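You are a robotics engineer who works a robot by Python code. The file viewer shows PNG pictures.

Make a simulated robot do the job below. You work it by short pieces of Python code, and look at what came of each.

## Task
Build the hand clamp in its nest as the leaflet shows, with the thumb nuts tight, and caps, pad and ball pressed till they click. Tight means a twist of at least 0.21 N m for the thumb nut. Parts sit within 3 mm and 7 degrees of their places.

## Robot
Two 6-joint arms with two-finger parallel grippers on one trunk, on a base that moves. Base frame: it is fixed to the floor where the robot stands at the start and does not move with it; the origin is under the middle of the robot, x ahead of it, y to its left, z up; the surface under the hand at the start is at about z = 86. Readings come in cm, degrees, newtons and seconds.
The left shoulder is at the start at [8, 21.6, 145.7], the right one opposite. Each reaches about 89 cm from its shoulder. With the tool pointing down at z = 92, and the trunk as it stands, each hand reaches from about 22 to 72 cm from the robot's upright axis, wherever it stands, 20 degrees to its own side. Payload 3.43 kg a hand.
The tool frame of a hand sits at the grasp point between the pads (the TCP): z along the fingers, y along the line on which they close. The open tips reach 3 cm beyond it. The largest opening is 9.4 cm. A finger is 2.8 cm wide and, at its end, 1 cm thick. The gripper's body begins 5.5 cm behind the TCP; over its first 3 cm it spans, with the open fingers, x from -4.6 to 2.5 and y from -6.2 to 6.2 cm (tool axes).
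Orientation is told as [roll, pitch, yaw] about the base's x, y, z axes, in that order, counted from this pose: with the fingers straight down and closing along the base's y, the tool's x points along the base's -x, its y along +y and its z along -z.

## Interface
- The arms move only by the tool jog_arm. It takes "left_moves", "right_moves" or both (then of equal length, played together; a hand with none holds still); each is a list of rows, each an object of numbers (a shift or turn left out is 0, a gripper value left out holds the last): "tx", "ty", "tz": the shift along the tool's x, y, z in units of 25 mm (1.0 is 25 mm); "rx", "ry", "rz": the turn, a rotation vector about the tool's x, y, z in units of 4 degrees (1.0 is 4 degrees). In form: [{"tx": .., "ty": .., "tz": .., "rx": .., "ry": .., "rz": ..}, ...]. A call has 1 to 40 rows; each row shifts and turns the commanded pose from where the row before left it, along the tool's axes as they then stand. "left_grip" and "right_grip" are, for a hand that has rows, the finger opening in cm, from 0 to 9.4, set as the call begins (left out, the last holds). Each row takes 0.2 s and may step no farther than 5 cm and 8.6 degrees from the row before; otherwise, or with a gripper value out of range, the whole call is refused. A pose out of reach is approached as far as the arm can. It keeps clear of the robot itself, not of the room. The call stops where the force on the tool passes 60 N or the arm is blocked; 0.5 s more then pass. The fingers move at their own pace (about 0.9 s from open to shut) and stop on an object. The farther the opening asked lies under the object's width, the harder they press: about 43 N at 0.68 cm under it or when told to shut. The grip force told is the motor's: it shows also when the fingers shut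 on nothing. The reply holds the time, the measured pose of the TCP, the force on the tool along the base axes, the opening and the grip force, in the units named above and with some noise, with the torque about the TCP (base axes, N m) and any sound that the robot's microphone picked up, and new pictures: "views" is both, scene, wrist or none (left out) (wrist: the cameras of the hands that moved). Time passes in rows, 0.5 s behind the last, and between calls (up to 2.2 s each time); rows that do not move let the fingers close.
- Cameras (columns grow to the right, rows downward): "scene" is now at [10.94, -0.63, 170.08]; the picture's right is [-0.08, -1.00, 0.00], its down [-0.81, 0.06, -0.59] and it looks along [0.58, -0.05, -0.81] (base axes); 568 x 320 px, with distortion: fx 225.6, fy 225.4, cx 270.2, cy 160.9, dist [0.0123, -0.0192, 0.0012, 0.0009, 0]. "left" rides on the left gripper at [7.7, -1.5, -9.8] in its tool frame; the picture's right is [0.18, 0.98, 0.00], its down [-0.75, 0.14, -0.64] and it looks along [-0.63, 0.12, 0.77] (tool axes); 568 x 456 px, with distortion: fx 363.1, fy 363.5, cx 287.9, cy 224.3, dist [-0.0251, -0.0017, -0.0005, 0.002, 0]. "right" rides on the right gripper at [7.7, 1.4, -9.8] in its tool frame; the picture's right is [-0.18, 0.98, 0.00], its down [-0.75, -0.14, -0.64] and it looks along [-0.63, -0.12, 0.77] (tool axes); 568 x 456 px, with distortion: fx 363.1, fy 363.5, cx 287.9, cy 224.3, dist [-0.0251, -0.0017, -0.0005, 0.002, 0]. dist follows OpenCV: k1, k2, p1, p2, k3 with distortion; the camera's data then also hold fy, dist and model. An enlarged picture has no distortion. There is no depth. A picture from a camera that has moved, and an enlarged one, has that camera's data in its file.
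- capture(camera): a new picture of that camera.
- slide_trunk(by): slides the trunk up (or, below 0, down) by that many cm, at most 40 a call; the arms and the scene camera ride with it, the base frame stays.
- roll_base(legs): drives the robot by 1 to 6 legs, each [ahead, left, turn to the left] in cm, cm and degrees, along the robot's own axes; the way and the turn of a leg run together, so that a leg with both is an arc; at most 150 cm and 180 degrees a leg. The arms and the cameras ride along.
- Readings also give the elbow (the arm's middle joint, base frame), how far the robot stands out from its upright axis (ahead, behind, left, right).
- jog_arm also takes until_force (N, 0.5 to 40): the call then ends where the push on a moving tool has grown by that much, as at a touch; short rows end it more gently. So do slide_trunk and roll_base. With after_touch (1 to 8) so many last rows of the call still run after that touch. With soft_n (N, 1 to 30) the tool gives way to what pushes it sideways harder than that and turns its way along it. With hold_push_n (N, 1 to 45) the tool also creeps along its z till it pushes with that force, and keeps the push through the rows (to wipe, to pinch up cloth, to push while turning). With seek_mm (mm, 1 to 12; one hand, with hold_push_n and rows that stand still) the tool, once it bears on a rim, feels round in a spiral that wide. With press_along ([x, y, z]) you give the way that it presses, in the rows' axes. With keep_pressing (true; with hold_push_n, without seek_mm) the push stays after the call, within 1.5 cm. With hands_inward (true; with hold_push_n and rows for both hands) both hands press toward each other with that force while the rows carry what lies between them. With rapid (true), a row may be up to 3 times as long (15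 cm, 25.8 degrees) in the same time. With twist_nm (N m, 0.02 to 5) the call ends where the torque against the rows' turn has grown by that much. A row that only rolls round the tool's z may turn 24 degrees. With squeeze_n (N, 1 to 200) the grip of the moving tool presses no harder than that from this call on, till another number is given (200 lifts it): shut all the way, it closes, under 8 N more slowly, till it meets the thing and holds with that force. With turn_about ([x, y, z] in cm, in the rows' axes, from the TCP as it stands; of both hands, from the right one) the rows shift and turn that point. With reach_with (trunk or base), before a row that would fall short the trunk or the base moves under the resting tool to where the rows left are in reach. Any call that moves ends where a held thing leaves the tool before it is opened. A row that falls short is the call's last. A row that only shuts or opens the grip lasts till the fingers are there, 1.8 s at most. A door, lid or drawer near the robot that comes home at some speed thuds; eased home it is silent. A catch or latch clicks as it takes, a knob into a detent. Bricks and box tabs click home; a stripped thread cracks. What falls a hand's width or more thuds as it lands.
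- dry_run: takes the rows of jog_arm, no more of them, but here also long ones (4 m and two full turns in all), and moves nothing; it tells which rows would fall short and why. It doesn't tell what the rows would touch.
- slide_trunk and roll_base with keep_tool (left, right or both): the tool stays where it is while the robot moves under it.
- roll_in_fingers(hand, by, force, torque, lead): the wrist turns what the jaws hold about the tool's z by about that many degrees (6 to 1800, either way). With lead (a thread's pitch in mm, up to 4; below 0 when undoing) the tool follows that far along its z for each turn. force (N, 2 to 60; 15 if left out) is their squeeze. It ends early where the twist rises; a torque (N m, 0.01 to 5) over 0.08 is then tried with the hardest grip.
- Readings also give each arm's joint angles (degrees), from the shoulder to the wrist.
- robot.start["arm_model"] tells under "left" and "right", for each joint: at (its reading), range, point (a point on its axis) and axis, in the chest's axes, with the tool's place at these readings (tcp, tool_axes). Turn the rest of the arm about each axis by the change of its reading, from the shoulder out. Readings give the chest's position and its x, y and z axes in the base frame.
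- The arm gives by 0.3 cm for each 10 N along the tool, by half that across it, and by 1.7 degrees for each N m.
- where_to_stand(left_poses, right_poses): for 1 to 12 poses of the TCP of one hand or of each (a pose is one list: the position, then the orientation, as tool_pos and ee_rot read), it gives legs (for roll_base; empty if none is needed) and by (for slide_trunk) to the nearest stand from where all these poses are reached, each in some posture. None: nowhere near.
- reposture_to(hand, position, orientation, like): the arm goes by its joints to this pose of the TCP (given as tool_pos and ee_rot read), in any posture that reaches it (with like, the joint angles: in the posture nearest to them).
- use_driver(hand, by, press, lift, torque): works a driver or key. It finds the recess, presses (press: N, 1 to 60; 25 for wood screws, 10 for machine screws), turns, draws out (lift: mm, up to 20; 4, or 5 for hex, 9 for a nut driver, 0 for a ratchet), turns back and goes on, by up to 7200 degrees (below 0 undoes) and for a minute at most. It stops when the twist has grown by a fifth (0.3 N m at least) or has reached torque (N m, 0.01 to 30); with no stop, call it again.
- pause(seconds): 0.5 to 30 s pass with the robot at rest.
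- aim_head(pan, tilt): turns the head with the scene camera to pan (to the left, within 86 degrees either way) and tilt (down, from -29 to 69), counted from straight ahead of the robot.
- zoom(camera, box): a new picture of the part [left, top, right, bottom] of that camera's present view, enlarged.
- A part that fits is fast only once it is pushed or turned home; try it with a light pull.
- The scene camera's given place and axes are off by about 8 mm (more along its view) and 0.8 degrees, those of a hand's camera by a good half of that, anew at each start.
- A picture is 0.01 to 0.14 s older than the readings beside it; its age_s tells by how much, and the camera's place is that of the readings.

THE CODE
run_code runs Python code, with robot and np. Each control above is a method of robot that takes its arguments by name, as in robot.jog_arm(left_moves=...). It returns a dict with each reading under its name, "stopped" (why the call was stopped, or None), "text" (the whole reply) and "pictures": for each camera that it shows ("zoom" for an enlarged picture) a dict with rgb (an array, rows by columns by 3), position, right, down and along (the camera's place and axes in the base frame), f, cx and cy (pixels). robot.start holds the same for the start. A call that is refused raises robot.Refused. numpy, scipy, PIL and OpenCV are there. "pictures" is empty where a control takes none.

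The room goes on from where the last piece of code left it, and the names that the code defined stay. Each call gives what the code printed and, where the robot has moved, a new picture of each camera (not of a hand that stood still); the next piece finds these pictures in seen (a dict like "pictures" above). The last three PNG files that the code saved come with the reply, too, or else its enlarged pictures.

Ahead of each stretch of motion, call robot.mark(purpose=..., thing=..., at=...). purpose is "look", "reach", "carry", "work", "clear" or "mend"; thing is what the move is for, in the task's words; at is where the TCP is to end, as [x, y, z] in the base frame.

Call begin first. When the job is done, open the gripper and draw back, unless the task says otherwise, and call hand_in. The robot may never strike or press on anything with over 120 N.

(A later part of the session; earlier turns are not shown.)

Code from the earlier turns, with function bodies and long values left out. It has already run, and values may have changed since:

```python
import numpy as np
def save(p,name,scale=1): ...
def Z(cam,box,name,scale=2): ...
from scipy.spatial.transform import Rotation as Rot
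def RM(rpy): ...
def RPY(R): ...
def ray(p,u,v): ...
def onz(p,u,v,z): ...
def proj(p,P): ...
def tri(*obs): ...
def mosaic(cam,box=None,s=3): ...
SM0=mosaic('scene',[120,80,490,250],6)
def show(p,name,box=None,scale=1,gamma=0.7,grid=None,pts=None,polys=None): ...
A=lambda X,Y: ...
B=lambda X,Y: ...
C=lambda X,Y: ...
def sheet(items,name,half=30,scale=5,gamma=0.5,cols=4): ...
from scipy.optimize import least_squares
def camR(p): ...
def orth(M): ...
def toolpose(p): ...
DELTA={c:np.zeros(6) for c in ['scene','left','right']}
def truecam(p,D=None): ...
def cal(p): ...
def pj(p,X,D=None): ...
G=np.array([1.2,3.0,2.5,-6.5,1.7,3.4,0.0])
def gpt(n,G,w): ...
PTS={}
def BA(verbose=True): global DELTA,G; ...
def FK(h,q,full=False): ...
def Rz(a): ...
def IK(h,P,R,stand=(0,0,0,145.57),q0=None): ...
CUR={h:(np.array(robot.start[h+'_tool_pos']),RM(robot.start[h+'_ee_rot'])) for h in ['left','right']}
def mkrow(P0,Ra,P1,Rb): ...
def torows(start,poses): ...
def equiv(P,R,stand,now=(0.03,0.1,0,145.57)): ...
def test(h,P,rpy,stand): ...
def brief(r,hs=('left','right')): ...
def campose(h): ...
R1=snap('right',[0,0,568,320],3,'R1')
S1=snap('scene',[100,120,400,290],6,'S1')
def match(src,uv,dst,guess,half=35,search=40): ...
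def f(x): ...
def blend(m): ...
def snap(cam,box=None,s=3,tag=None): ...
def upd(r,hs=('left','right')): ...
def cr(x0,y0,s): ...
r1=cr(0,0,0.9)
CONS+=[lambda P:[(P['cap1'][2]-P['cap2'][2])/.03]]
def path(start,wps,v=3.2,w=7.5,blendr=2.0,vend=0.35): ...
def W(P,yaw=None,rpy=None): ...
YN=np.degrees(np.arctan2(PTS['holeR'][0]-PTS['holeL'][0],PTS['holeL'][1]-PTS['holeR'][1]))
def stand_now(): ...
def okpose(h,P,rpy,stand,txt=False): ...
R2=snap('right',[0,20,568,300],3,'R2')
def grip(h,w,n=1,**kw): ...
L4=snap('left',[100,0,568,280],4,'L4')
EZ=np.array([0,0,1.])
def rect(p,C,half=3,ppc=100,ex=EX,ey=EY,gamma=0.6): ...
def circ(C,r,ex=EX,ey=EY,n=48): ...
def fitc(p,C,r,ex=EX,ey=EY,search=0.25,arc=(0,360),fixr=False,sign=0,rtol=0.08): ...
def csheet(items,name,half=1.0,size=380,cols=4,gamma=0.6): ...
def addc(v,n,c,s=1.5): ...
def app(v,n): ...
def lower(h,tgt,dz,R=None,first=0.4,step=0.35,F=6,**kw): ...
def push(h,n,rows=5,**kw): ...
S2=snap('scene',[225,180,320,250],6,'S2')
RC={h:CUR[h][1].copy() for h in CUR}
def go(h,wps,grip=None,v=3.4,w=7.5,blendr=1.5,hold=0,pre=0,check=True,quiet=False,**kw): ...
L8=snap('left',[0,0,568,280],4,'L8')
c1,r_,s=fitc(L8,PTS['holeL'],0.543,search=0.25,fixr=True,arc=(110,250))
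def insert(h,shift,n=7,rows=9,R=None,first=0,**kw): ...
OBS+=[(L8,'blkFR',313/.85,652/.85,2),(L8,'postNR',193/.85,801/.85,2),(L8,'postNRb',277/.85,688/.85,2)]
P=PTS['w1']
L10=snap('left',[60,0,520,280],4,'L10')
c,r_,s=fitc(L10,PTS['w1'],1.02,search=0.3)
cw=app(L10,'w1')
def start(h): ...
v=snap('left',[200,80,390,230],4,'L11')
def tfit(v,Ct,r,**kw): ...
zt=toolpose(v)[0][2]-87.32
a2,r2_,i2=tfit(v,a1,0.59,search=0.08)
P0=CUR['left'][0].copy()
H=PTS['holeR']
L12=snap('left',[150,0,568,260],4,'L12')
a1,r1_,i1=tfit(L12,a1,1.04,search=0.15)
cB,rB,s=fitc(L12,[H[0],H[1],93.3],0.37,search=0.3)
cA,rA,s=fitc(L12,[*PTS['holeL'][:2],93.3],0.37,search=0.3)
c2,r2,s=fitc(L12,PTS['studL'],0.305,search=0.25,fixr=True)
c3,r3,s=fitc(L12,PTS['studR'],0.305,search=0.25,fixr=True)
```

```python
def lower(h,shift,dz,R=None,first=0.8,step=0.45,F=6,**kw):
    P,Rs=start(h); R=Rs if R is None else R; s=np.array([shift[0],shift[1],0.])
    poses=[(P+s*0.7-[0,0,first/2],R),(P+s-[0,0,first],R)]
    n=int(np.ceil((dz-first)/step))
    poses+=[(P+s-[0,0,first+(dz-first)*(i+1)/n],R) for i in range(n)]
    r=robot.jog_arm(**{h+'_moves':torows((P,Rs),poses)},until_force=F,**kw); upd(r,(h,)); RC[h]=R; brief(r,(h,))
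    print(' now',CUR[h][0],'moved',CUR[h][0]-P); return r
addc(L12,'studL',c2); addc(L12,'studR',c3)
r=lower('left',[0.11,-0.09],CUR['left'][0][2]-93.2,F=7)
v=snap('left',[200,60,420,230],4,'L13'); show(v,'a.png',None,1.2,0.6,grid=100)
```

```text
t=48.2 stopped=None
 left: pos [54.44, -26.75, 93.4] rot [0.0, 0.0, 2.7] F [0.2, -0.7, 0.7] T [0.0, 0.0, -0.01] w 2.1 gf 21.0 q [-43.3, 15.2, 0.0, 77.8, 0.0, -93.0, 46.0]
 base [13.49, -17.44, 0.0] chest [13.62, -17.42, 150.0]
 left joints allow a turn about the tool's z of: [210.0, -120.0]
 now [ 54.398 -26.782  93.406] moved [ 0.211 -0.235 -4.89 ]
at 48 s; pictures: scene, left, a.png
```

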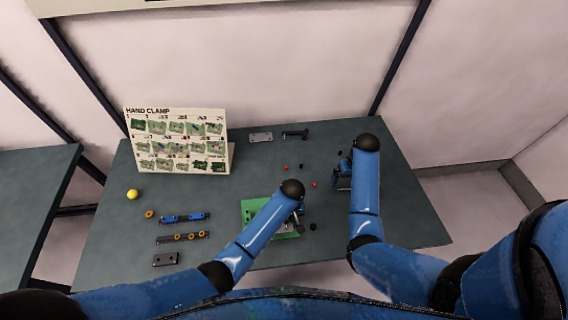

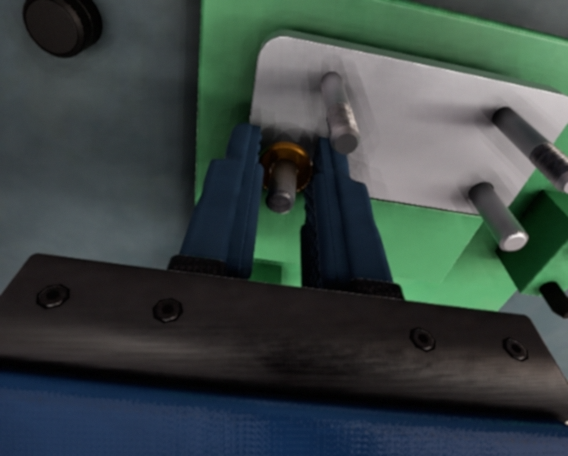

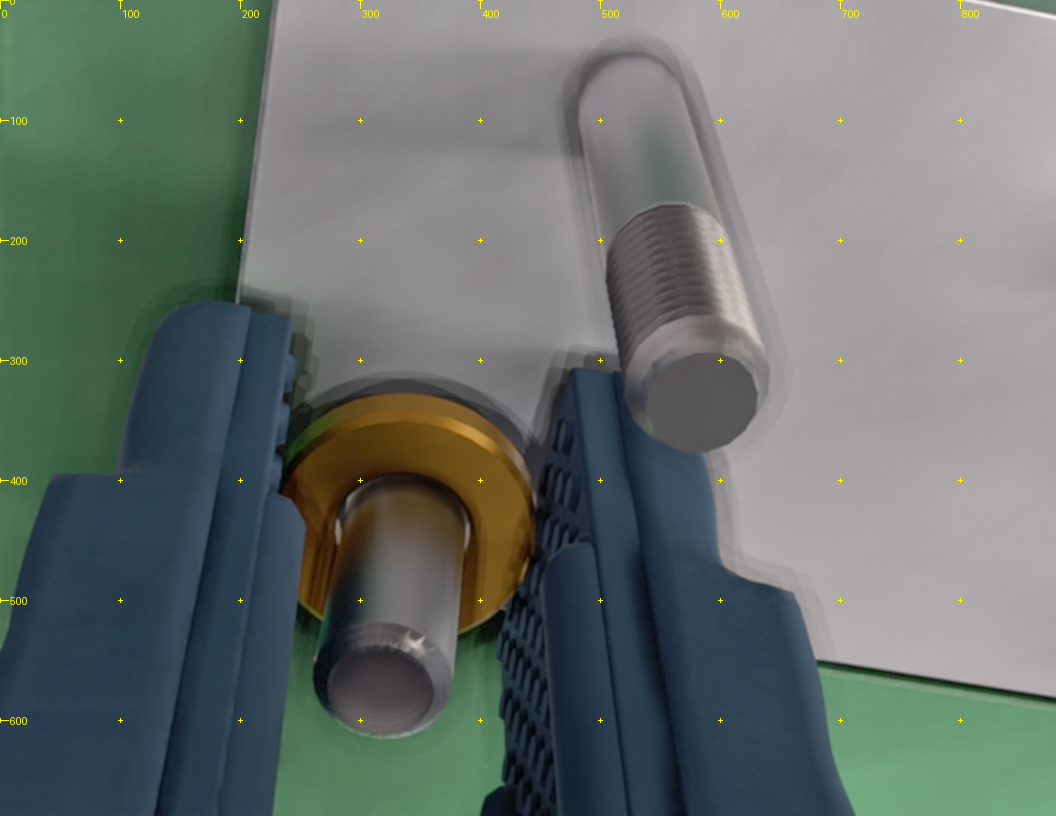

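```python
def release(h,w,dz=0.0):
    P,R=start(h)
    rows=([{'tz':dz/2.5}] if dz else [])+[{'tx':0}]
    r=robot.jog_arm(**{h+'_moves':rows,h+'_grip':w}); upd(r,(h,)); brief(r,(h,)); return r
P0=CUR['left'][0].copy(); P=PTS['w2']
robot.mark(purpose='clear',thing='washer',at=[float(P0[0]),float(P0[1]),99.3])
r=release('left',3.3,0.2)
robot.mark(purpose='reach',thing='washer',at=[float(P[0]),float(P[1]),89.8])
r=go('left',[W([P0[0],P0[1],99],YN),W([P0[0]+0.3,-14,99],YN+12),W([P[0],P[1]-2,95.5],YN+88),W([P[0],P[1],93],YN+90)],v=3.6)
L14=snap('left',[200,60,390,210],4,'L14')
c,r_,s=fitc(L14,PTS['w2'],1.04,search=0.3); print(c,r_); csheet([(L14,c,r_)],'b.png',half=2.2,size=600)
S3=snap('scene',[225,180,320,250],6,'S3'); show(S3,'a.png',[170,170,460,360],4,0.7)
```

```text
t=48.9 stopped=None
 left: pos [54.26, -26.79, 93.19] rot [0.0, 0.0, 2.7] F [0.4, 0.2, 0.1] T [0.03, 0.0, -0.01] w 3.29 gf 0.0 q [-43.4, 15.2, 0.0, 77.5, 0.0, -92.6, 46.0]
 base [13.49, -17.44, -0.1] chest [13.62, -17.44, 150.0]
 left joints allow a turn about the tool's z of: [210.0, -120.0]
t=53.2 stopped=None
 left: pos [52.2, 15.7, 92.81] rot [0.0, 0.1, 92.4] F [1.1, 0.6, 0.0] T [-0.03, 0.01, -0.01] w 3.29 gf 0.1 q [20.9, -4.6, 0.0, 101.0, 0.1, -96.4, 71.5]
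 base [13.49, -17.44, 0.0] chest [13.63, -17.4, 150.0]
 left joints allow a turn about the tool's z of: [240.0, -100.0]
 off [ 0.094 -0.071 -0.186] [-0.12  -0.021 -0.242] 19 rows
[52.105 15.857 87.323] 1.050354061215216
at 53 s; pictures: scene, left, b.png, a.png
```

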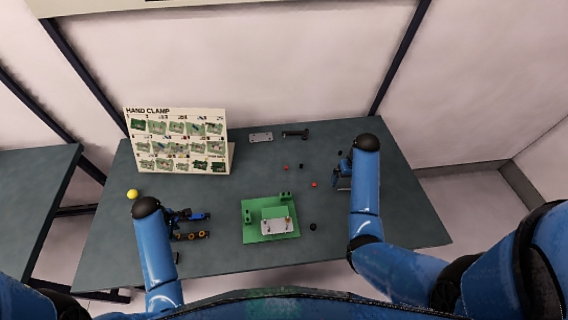

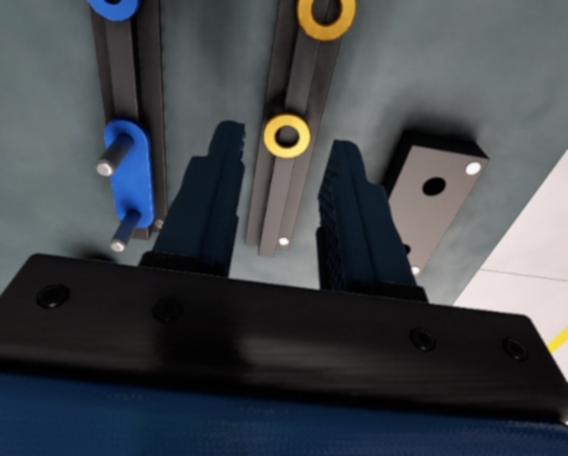

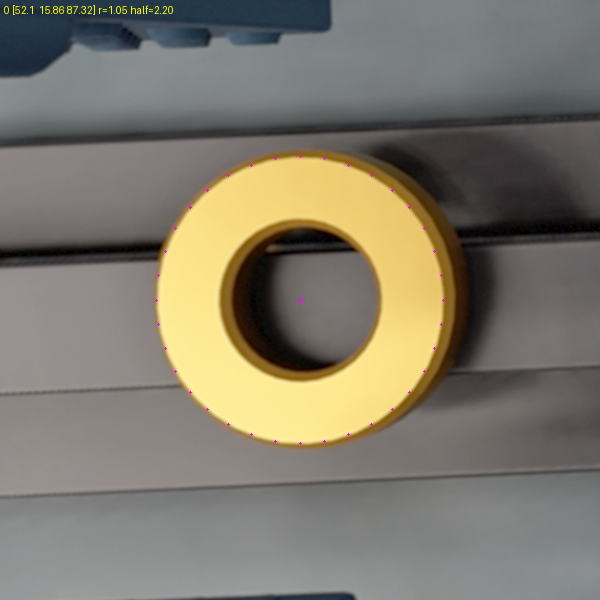

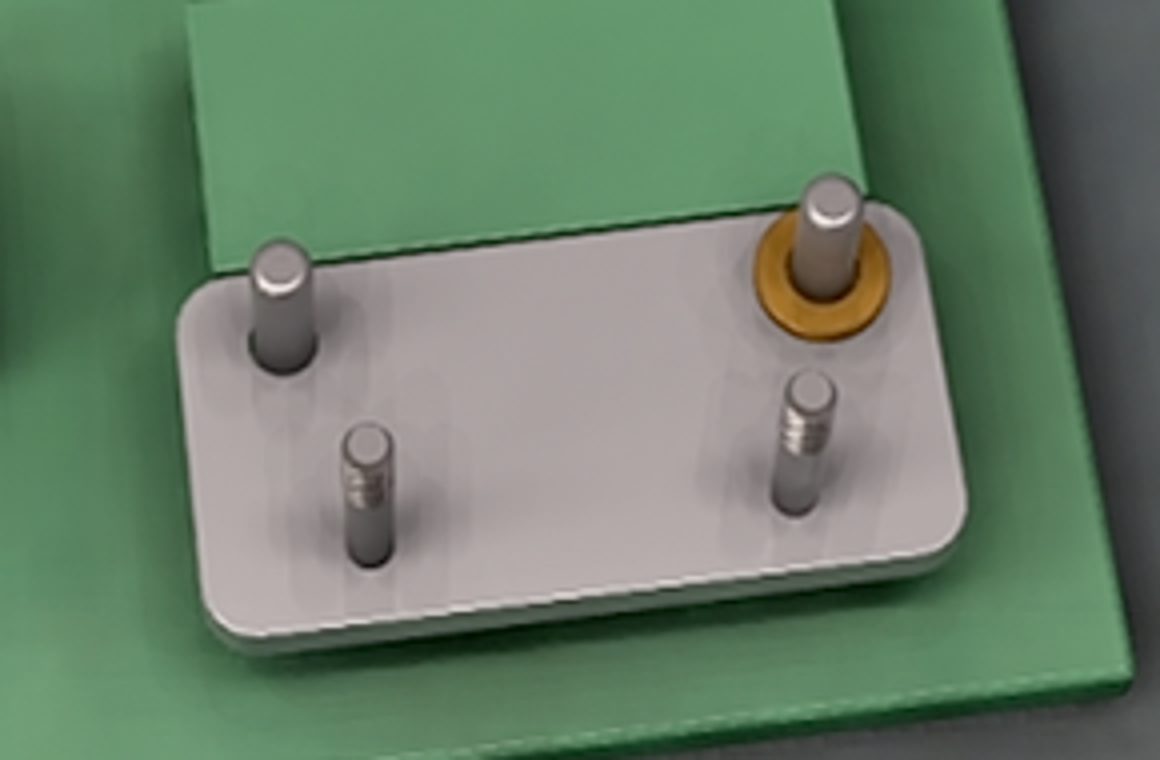

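```python
P=CUR['left'][0]; tg=P+0.8*(c-P)
r=go('left',[W([tg[0]-0.04,tg[1],89.8],YN+90)],v=2.0)
r=grip('left',0)
zt=CUR['left'][0][2]-87.32
P0=CUR['left'][0].copy(); H=PTS['holeL']
robot.mark(purpose='carry',thing='washer',at=[float(H[0]),float(H[1]),93.2])
r=go('left',[W(P0+[0,0,2.5],YN+90),W([53,6,97],YN+60),W([H[0],H[1]+3,99.3],YN+3),W([H[0],H[1],98.9],YN)],v=3.6)
L15=snap('left',[20,0,480,260],4,'L15'); show(L15,'a.png',None,0.85,0.7,grid=100)
a1,r1_,i1=tfit(L15,[0,0,zt],1.04,search=0.25); print(a1,r1_)
cA,rA,s=fitc(L15,[H[0],H[1],93.38],0.335,search=0.3,fixr=True); cB,rB,s=fitc(L15,[*PTS['holeR'][:2],93.38],0.335,search=0.3,fixr=True);c2,r2,s=fitc(L15,PTS['studL'],0.305,search=0.25,fixr=True); c3,r3,s=fitc(L15,PTS['studR'],0.305,search=0.25,fixr=True)
csheet([i1,(L15,cA,rA),(L15,cB,rB),(L15,c2,r2)],'b.png'); print(cA-H,cB-PTS['holeR'],c2-PTS['studL'],c3-PTS['studR'],i1[1])
```

```text
t=54.3 stopped=None
 left: pos [52.13, 15.78, 89.86] rot [0.1, 0.1, 92.3] F [0.6, 1.0, -0.3] T [0.0, 0.0, 0.03] w 3.29 gf 0.1 q [21.0, -4.4, 0.0, 95.5, 0.1, -91.1, 71.3]
 base [13.49, -17.44, 0.0] chest [13.63, -17.41, 150.0]
 left joints allow a turn about the tool's z of: [240.0, -100.0]
 off [0.082 0.003 0.089] [-0.065 -0.011 -0.323] 4 rows
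t=55.8 stopped=None
 left: pos [52.18, 15.78, 89.9] rot [0.0, 0.0, 92.6] F [-0.3, -0.5, 0.7] T [0.03, 0.02, 0.01] w 2.11 gf 20.5 q [21.0, -4.3, 0.0, 95.5, 0.0, -91.2, 71.7]
 base [13.49, -17.44, 0.0] chest [13.61, -17.42, 150.0]
 left joints allow a turn about the tool's z of: [240.0, -100.0]
t=59.4 stopped=None
 left: pos [53.7, -17.98, 98.77] rot [0.2, 0.2, 2.7] F [0.0, -0.2, 0.1] T [0.01, 0.0, 0.02] w 2.11 gf 20.7 q [-34.5, 6.0, 0.0, 99.7, -0.1, -105.9, 37.1]
 base [13.49, -17.44, 0.0] chest [13.63, -17.44, 150.0]
 left joints allow a turn about the tool's z of: [210.0, -130.0]
 off [-0.209 -0.006 -0.106] [ 0.086  0.178 -0.026] 16 rows
[-0.059  0.008  2.641] 1.0520031794689821
[-0.048 -0.032  3.316] [ 0.09  -0.068  3.318] [ 0.068 -0.097  0.   ] [ 0.063 -0.115  0.   ] [ 53.766 -17.976  96.153]
at 59 s; pictures: scene, left, a.png, b.png
```

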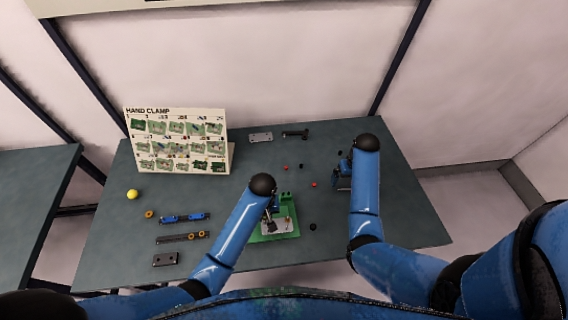

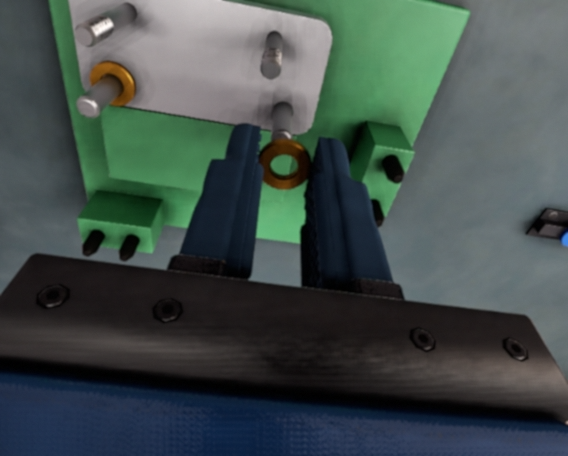

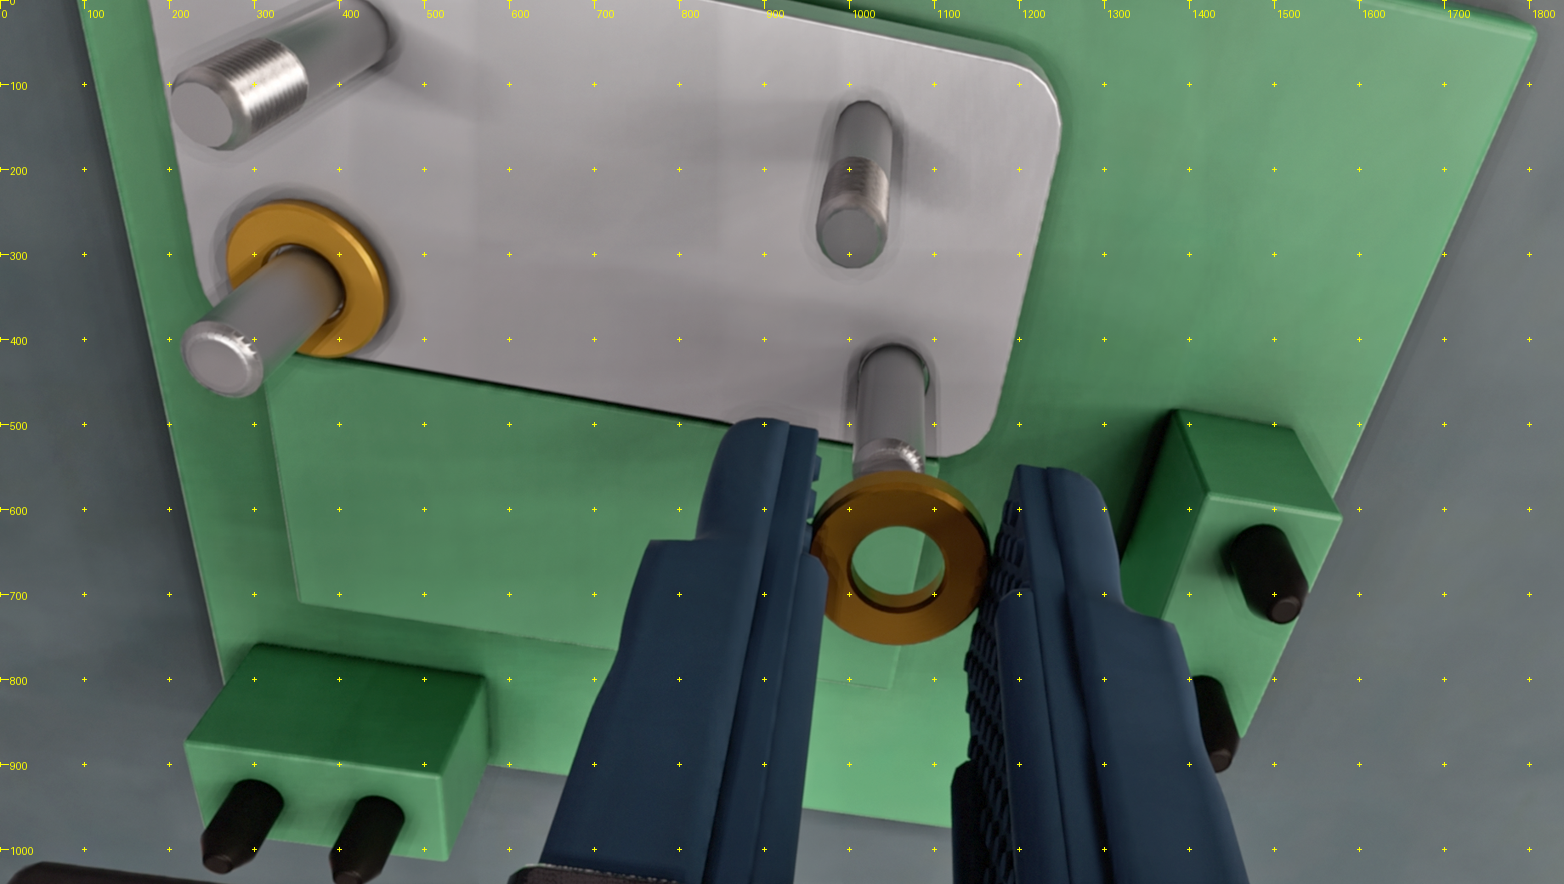

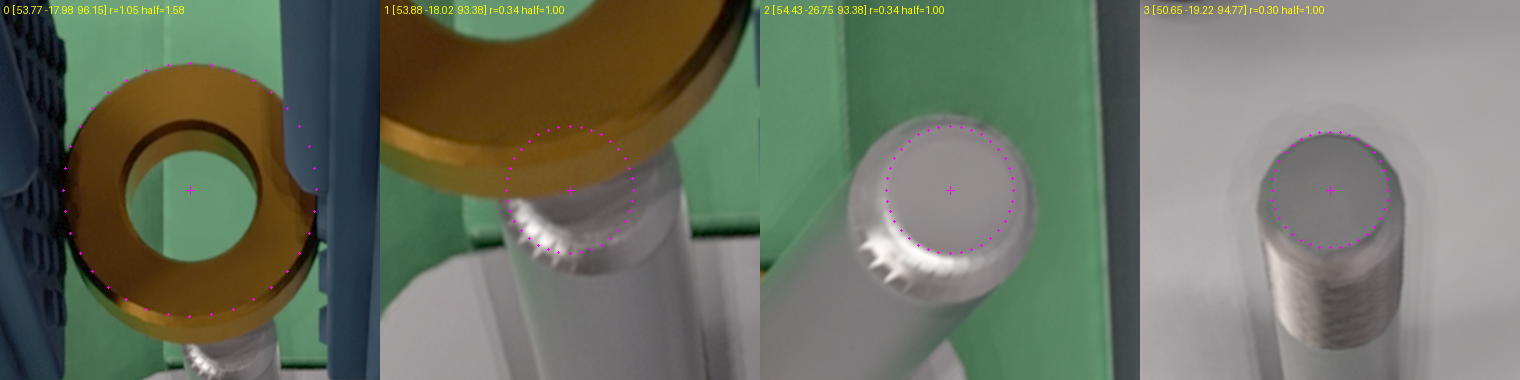

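```python
addc(L15,'studL',c2); addc(L15,'studR',c3)
OBS+=[(L15,'blkFR',299/.85,601/.85,2),(L15,'postNR',185/.85,741/.85,2),(L15,'postNRb',256/.85,644/.85,2),(L15,'blkFL',891/.85,688/.85,2.5),(L15,'nestNL',1534/.85,36/.85,3)]
r=lower('left',[0.18,-0.10],CUR['left'][0][2]-93.1,F=7)
if r['stopped'] is None or CUR['left'][0][2]<93.6: r=release('left',3.3)
v=snap('left',[200,60,420,230],4,'L16'); show(v,'a.png',None,1.2,0.6,grid=100)
```

```text
t=62.3 stopped=None
 left: pos [53.93, -17.92, 93.31] rot [0.2, 0.2, 2.7] F [-1.5, 1.6, 3.1] T [-0.01, -0.01, 0.0] w 2.11 gf 20.6 q [-34.2, 5.8, 0.0, 89.9, 0.0, -95.9, 36.9]
 base [13.49, -17.44, 0.0] chest [13.6, -17.42, 150.0]
 left joints allow a turn about the tool's z of: [200.0, -130.0]
 now [ 53.917 -17.907  93.271] moved [ 0.201  0.084 -5.522]
t=63.1 stopped=None
 left: pos [53.93, -17.89, 93.3] rot [0.0, 0.0, 2.7] F [0.1, 0.2, 4.2] T [-0.06, 0.0, -0.04] w 3.32 gf 0.1 q [-34.1, 5.7, 0.0, 90.0, 0.0, -95.7, 36.8]
 base [13.49, -17.44, 0.0] chest [13.39, -17.46, 149.84]
 left joints allow a turn about the tool's z of: [200.0, -130.0]
at 63 s; pictures: scene, left, a.png
```

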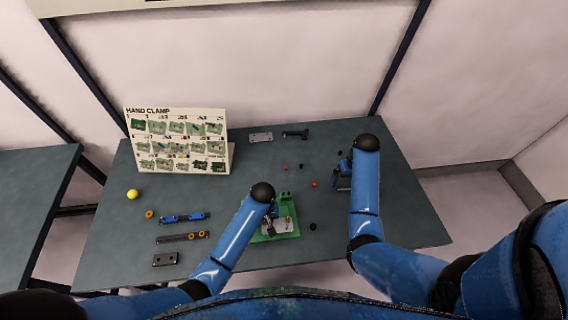

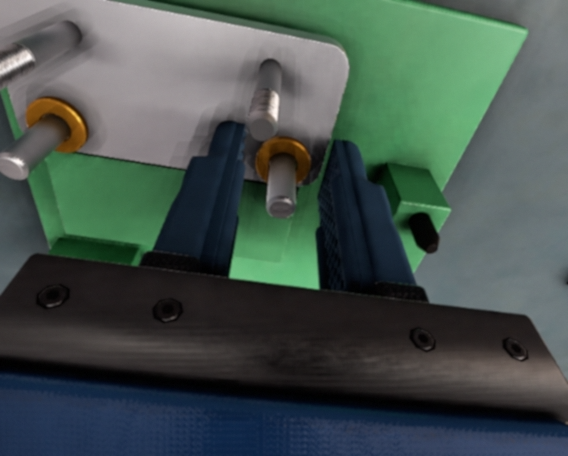

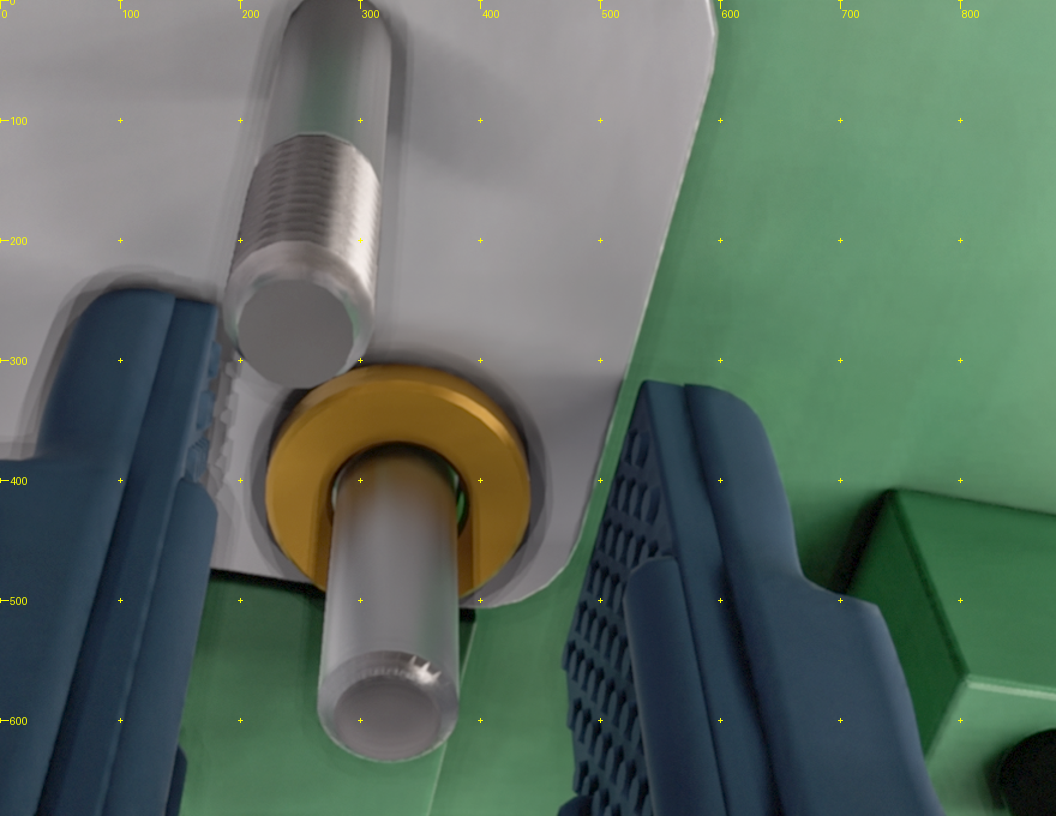

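```python
d=lambda x,y:(x/.85,y/.85)
ob=[(L12,'gLn',*d(1372,709)),(L12,'gLf',*d(1256,847)),(L8,'gLn',*d(1394,672)),(L8,'gLf',*d(1318,831)),(L15,'gLn',*d(1285,608)),(L15,'gRo',*d(218,863)),(L4,'gLf',*d(1489,916)),
 (S2,'gLf',329/2.5,459/2.5),(S2,'gLn',336/2.5,574/2.5),(S2,'gRi',872/2.5,193/2.5),(S2,'gRo',958/2.5,184/2.5),(S1,'gRi',*cr(1080,200,3)(73,887)),(S1,'gRo',*cr(1080,200,3)(177,875)),
 (S2,'studL',654/2.5,702/2.5),(S2,'studR',931/2.5,668/2.5),(S2,'holeL',602/2.5,638/2.5),(S2,'blkFR',935/2.5,381/2.5),(S2,'postNR',1004/2.5,249/2.5),(S2,'nestFL',241/2.5,304/2.5),(S2,'cap2',1338/2.5,60/2.5)]
sheet([(o[0],o[2],o[3]) for o in ob],'a.png',half=15,scale=10,cols=5,gamma=0.5)
show(R2,'b.png',[0,0,1000,560],1.6,0.6,grid=50)
```

```text
at 63 s; pictures: a.png, b.png
```

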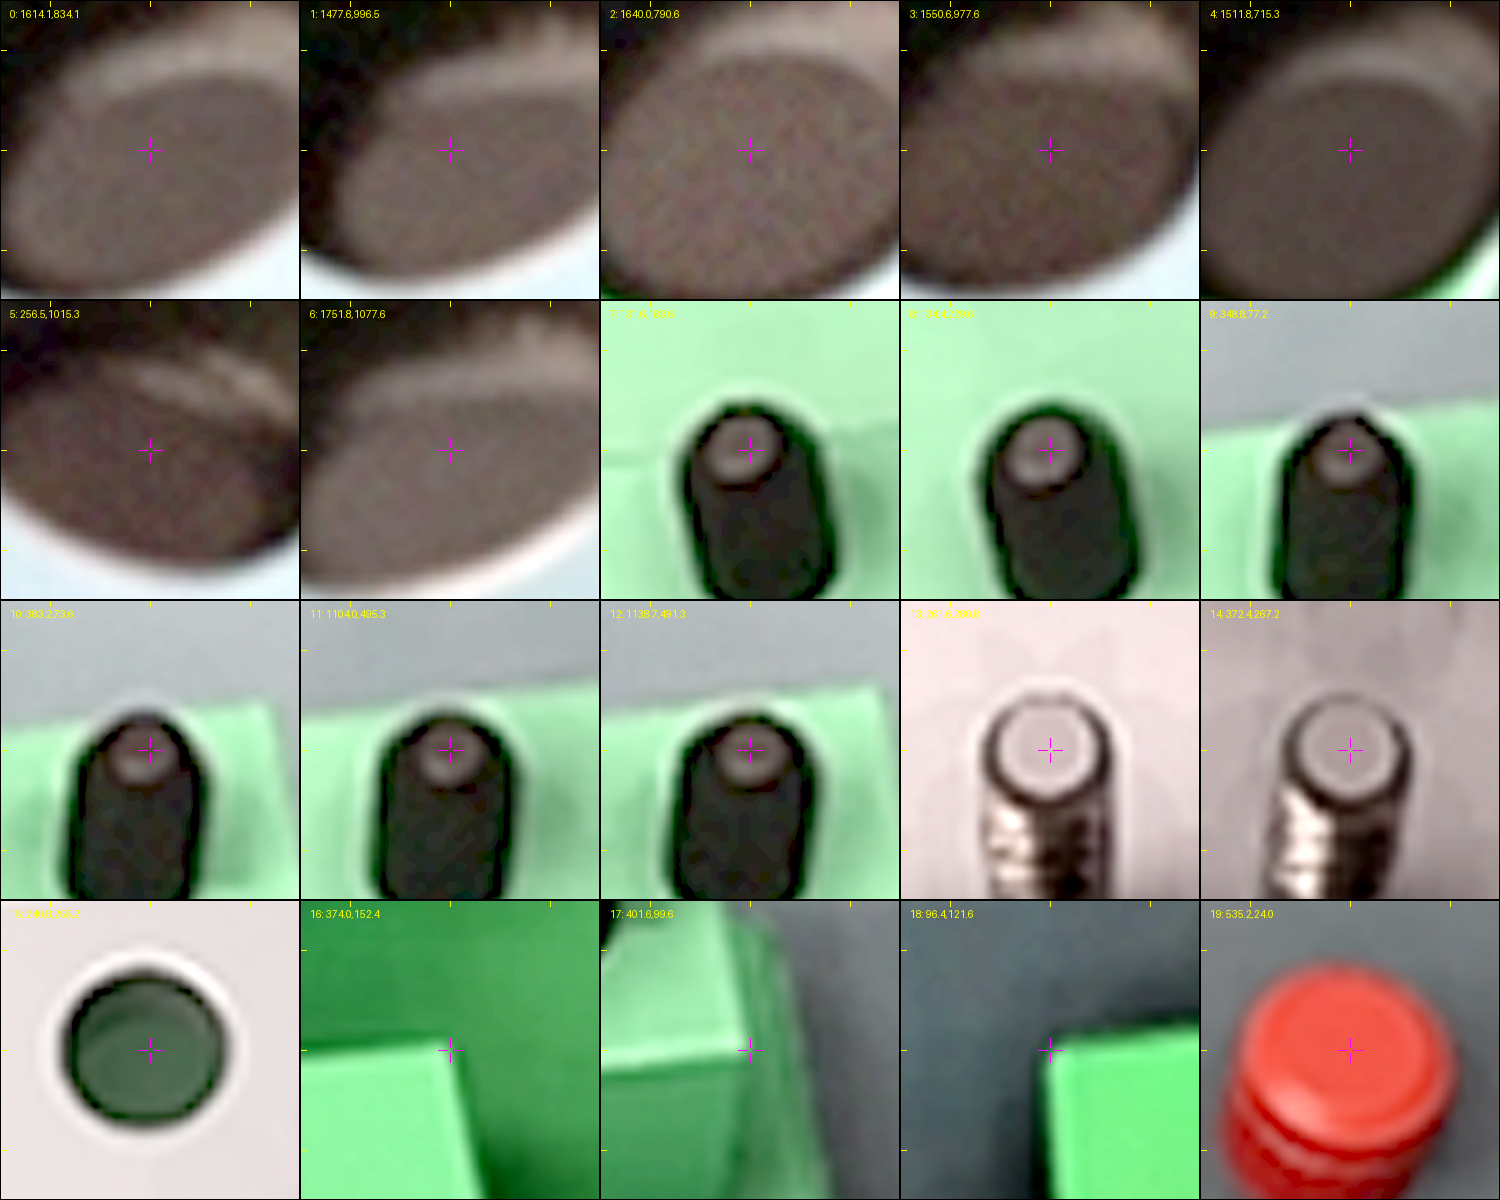

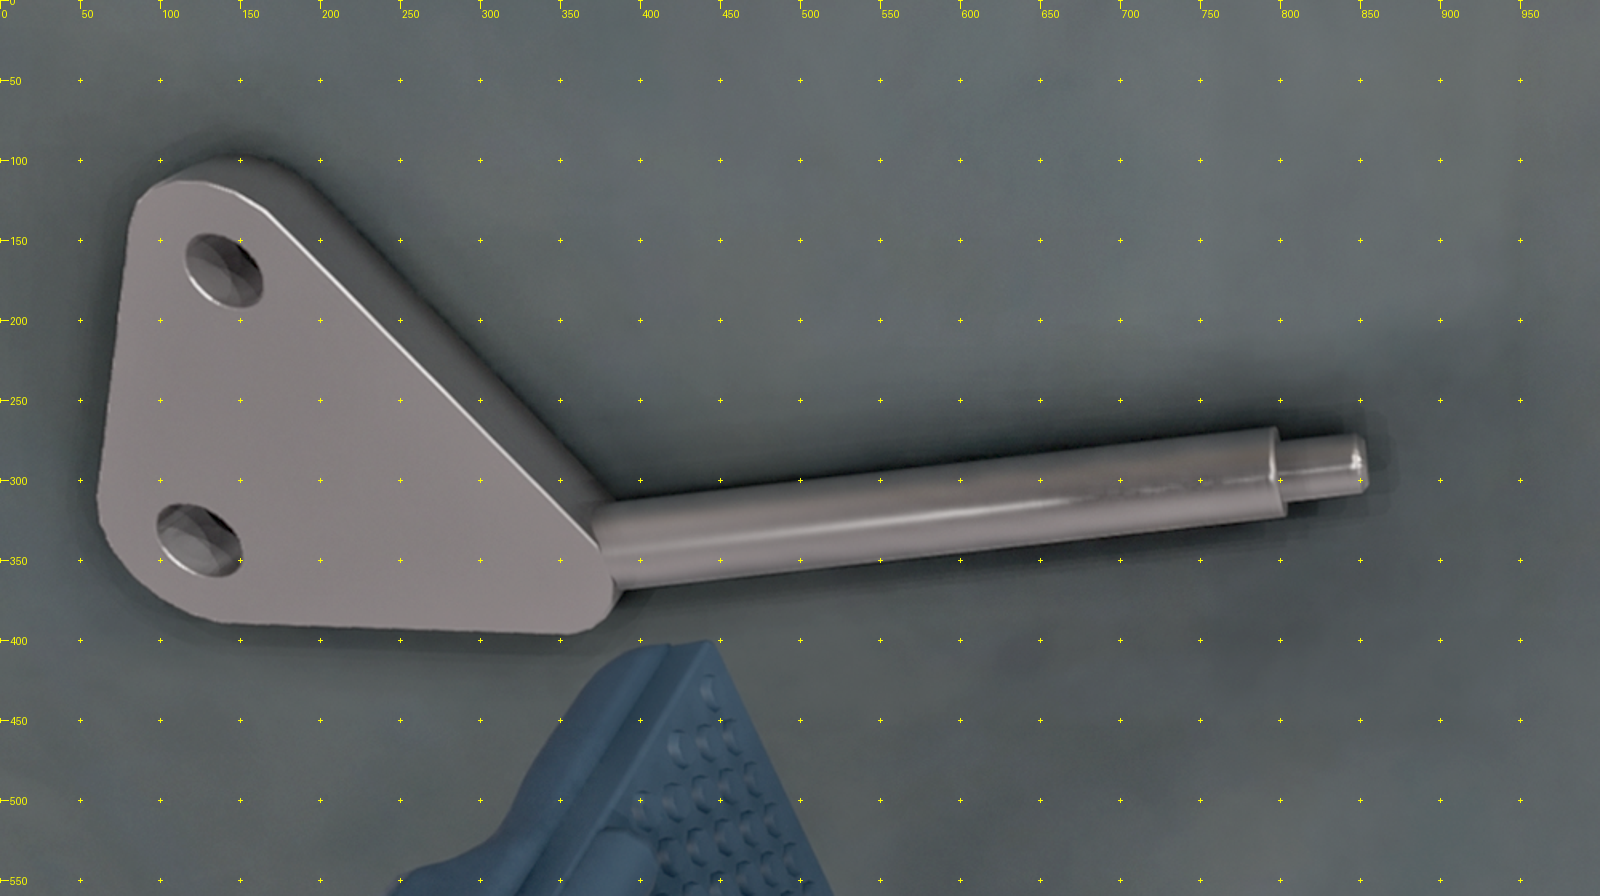

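```python
cor=[(1,3.3),(3,3),(.5,3),(-1.5,3),(-1,4.5),(-2.5,2.5),(1,3.5),(-.8,-.1),(-.7,.1),(0,.3),(-.6,.3),(-.1,.3),(0,.3),(-.2,-.3),(-.2,-.1),(-.5,0),(-.3,-.8),(-.3,0),(-.2,-.7),(-.4,0)]
for o,k in zip(ob,cor): OBS.append((o[0],o[1],o[2]+k[0],o[3]+k[1],0.5 if o[0]['cam']=='scene' else 1.5))
e=cr(0,0,1.6); b=cr(1160,240,2.6)
OBS+=[(R2,'hD',*e(224,271),1),(R2,'hB',*e(199,540),1),(R2,'hTip',*e(1366,462),1.5),(SM0,'hD',*b(1418,671),.5),(R2,'nut2',253.5*3+0.0,(248.5-20)*3,8),(R1,'nut2',*r1(656,563),1.5)]
OBS[:]=[o for o in OBS if not(o[0] is R2 and o[1]=='nut2')]
PTS['nut2']=onz(cal(R1),*r1(656,563),87.25)
CONS+=[lambda P:[(P['hD'][2]-P['hB'][2])/.02,(P['hB'][2]-P['armA'][2])/.1,(P['nut2'][2]-P['nut1'][2])/.05]+[(P[n][2]-P['gLn'][2])/.03 for n in ('gLf','gRi','gRo')]]
BA()
YN=np.degrees(np.arctan2(PTS['studR'][0]-PTS['studL'][0]+PTS['holeR'][0]-PTS['holeL'][0],PTS['studL'][1]-PTS['studR'][1]+PTS['holeL'][1]-PTS['holeR'][1])); print(YN)
U=Rz(YN)@[0,-1,0]; V=Rz(YN)@[1,0,0]
def toN(P): q=np.asarray(P)-PTS['holeL']; return np.array([q@U,q@V,q[2]])
def frN(u,v,z=0): return PTS['holeL']+u*U+v*V+[0,0,z]
for n in ['holeR','studL','studR','gLn','gLf','gRi','gRo','blkFL','blkFR','postNR','nestNL','nestFL','nestNR']: print(n,toN(PTS[n]))
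def loc(P,O,ax):  # coordinates with u axis ax (unit), v = z x u
    q=(np.asarray(P)-O); v=np.cross(EZ,ax); return np.array([q@ax,q@v,q[2]])
Sc=cal(SM0); a=cr(940,120,4); b2=cr(870,70,4); za=PTS['armA'][2]
for view,f,q in ((SM0,a,[(833,130),(1335,125),(840,186),(1325,181)]),(S1,b2,[(900,136),(1438,129),(902,205),(1417,198)])):
    E=[onz(cal(view),*f(*k),za) for k in q]; ax=(E[1]-E[0])+(E[3]-E[2]); ax/=np.linalg.norm(ax)
    oo={o[1]:onz(cal(view),o[2],o[3],za) for o in OBS if o[0] is view and o[1] in('armA','armC')}
    print('arm yaw',np.degrees(np.arctan2(ax[0],-ax[1])),[loc(x,oo['armA'],ax)[:2] for x in E],'C',loc(oo['armC'],oo['armA'],ax))
zh=PTS['hB'][2]; Rc2=cal(R2)
hB=onz(Rc2,*e(199,540),zh); hD=onz(Rc2,*e(224,271),zh); p1=onz(Rc2,*e(640,543.5),zh-0.6); p2=onz(Rc2,*e(1270,473),zh-0.6); tip=onz(Rc2,*e(1366,462),zh-0.6)
vv=(p2-p1)/np.linalg.norm(p2-p1); ax=np.cross(vv,EZ); print('handle rod heading',np.degrees(np.arctan2(vv[1],vv[0])),'D',loc(hD,hB,ax),'rod',loc(p1,hB,ax),loc(p2,hB,ax),loc(tip,hB,ax))
print('link',np.linalg.norm(PTS['lp']-PTS['lp2']),np.linalg.norm(PTS['uh']-PTS['uh2']))
```

```text
cost 87.4977500450613 n 273
scene [ 0.009  0.926 -0.668 -0.766 -0.229  0.102] +- [0.12  0.199 0.125 0.136 0.08  0.06 ]
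left [ 0.284  0.35   0.201  0.161 -0.513 -0.081] +- [0.011 0.069 0.086 0.135 0.052 0.036]
right [ 0.435  0.219  0.406  0.156  0.436 -0.296] +- [0.015 0.069 0.086 0.142 0.064 0.038]
G [ 1.355  2.998  2.356 -6.338  2.173  3.959  0.068] [0.009 0.094 0.035 0.101 0.011 0.02  0.014]
armA [ 98.361 -41.048  87.021] +- [0.157 0.083 0.17 ]
armC [102.848 -42.86   87.021] +- [0.173 0.089 0.172]
armE1 [103.17  -29.856  87.019] +- [0.175 0.07  0.172]
armE2 [101.281 -29.679  87.02 ] +- [0.169 0.069 0.172]
armTip [ 98.549 -30.63   86.733] +- [0.252 0.085 0.282]
blkFL [ 59.827 -16.752  90.013] +- [0.05  0.029 0.117]
blkFR [ 60.332 -27.387  90.012] +- [0.051 0.032 0.118]
cap1 [ 80.544 -29.431  87.135] +- [0.102 0.051 0.147]
cap2 [ 70.655 -40.688  87.136] +- [0.074 0.048 0.145]
cv1 [101.897 -15.268  86.665] +- [0.177 0.057 0.196]
cv2 [102.204 -21.974  86.665] +- [0.179 0.062 0.197]
cv3 [ 98.47  -14.421  86.666] +- [0.168 0.054 0.197]
cv4 [ 98.851 -23.115  86.665] +- [0.169 0.061 0.197]
gLf [ 58.356 -11.293  92.393] +- [0.047 0.036 0.116]
gLn [ 55.256 -11.428  92.395] +- [0.043 0.033 0.115]
gRi [ 64.754 -26.049  92.395] +- [0.057 0.038 0.119]
gRo [ 64.852 -28.352  92.402] +- [0.057 0.037 0.117]
hB [ 65.457 -66.671  87.03 ] +- [0.079 0.111 0.159]
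hD [ 62.194 -64.168  87.03 ] +- [0.071 0.103 0.159]
hTip [ 67.305 -50.474  86.781] +- [0.091 0.065 0.225]
holeL [ 53.914 -17.993  90.082] +- [0.042 0.027 0.116]
holeR [ 54.323 -26.685  90.08 ] +- [0.047 0.034 0.117]
lp [59.458 17.607 89.924] +- [0.061 0.043 0.122]
lp2 [59.253 22.078 89.926] +- [0.061 0.054 0.122]
nestFL [65.534 -8.507 86.908] +- [0.074 0.036 0.138]
nestNL [47.649 -9.273 86.881] +- [0.045 0.033 0.131]
nestNR [ 48.611 -31.166  86.9  ] +- [0.046 0.036 0.131]
nut1 [62.212 28.791 87.281] +- [0.096 0.091 0.171]
nut2 [ 77.969 -55.063  87.281] +- [0.135 0.087 0.178]
pinL [44.231 21.154 90.658] +- [0.044 0.045 0.124]
pinR [44.424 16.658 90.662] +- [0.042 0.037 0.122]
postNR [ 63.878 -29.667  90.324] +- [0.058 0.035 0.121]
postNRb [ 63.89  -29.684  87.001] +- [0.06  0.037 0.127]
riv1 [42.802 22.466 87.599] +- [0.042 0.045 0.119]
riv2 [51.509  4.752 86.226] +- [0.048 0.033 0.119]
sp1 [ 80.739 -36.505  87.85 ] +- [0.172 0.086 0.247]
studL [ 50.578 -19.132  94.792] +- [0.036 0.026 0.11 ]
studR [ 50.88  -25.838  94.789] +- [0.037 0.028 0.111]
uh [59.666 11.553 87.337] +- [0.06  0.038 0.124]
uh2 [59.863  7.116 87.336] +- [0.06  0.04  0.125]
w1 [51.734 21.512 87.318] +- [0.047 0.045 0.116]
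w2 [52.118 15.808 87.32 ] +- [0.051 0.042 0.117]
w3 [51.792 10.452 87.317] +- [0.051 0.04  0.117]
w4 [52.481  6.544 87.318] +- [0.047 0.034 0.116]
view errs [0.104 0.114 0.076 0.034 0.027 0.051]
2.6429165014244695
holeR [ 8.702  0.008 -0.002]
studL [ 0.984 -3.385  4.71 ]
studR [ 7.696 -3.392  4.707]
gLn [-6.496  1.644  2.313]
gLf [-6.489  4.747  2.311]
gRi [ 8.546 10.457  2.314]
gRo [10.852 10.449  2.32 ]
blkFL [-0.967  5.964 -0.069]
blkFR [ 9.679  5.979 -0.069]
postNR [12.121  9.415  0.242]
nestNL [-9.    -5.856 -3.201]
nestFL [-8.94  12.045 -3.173]
nestNR [12.914 -5.905 -3.182]
arm yaw -3.8713153470349804 [array([-11.513,   4.025]), array([-0.124,  4.022]), array([-11.57 ,   2.163]), array([-0.662,  2.166])] C [1.499 4.604 0.   ]
arm yaw -3.7077372098238333 [array([-11.463,   4.085]), array([-0.001,  4.082]), array([-11.507,   2.165]), array([-0.639,  2.169])] C [1.526 4.591 0.   ]
handle rod heading 86.53930321964938 D [-3.409  2.304  0.   ] rod [ 1.019  5.788 -0.6  ] [ 1.019 14.945 -0.6  ] [ 1.016 16.3   -0.6  ]
link 4.475769030863799 4.441151748614025
at 63 s; pictures: none, as the robot has not moved
```

```python
L17=snap('left',[0,0,568,280],4,'L17')
def locate(v,obs,rot=0.07,tr=0.3):
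    """obs: list of (X,uv,sigma); returns shift d and rotation w of the view (true = stated + d)"""
    o,R=truecam(v); t,Rt=toolpose(v)
    def f(x):
        dR=Rot.from_rotvec(np.radians(x[3:])).as_matrix(); o2=t+x[:3]+dR@(o-t); R2_=dR@R; r=[]
        for X,uv,s in obs:
            c=(np.asarray(X)-o2)@R2_; r+=[(v['cx']+v['f']*c[0]/c[2]-uv[0])/s,(v['cy']+v['f']*c[1]/c[2]-uv[1])/s]
        return np.r_[r,x[3:]/rot,x[:3]/tr]
    s=least_squares(f,np.zeros(6)); return s.x,s.fun[:-6]
c2,r2,s=fitc(L17,PTS['studL'],0.305,search=0.25,fixr=True)
ob=[(PTS['studL'],pj(L17,c2),1.5),(PTS['nestNL'],(526*4,28.5*4),6)]
show(L17,'a.png',None,0.7,0.7,grid=100,pts=[pj(L17,PTS[n]) for n in ('studL','studR','blkFR','blkFL','postNR','postNRb','nestNL','gLn','gLf')])
sheet([(L17,*pj(L17,PTS[n])) for n in ('studL','blkFR','blkFL','postNRb','nestNL','gLn')],'b.png',half=50,scale=4,cols=3)
print([pj(L17,PTS[n]) for n in ('studL','blkFR','blkFL','postNRb','nestNL','gLn')])
```

```text
[array([1048.204,  512.684]), array([253.602, 930.96 ]), array([1122.723, 1046.432]), array([226.011, 946.284]), array([2118.049,  112.922]), array([1725.131,  992.988])]
at 63 s; pictures: a.png, b.png
```

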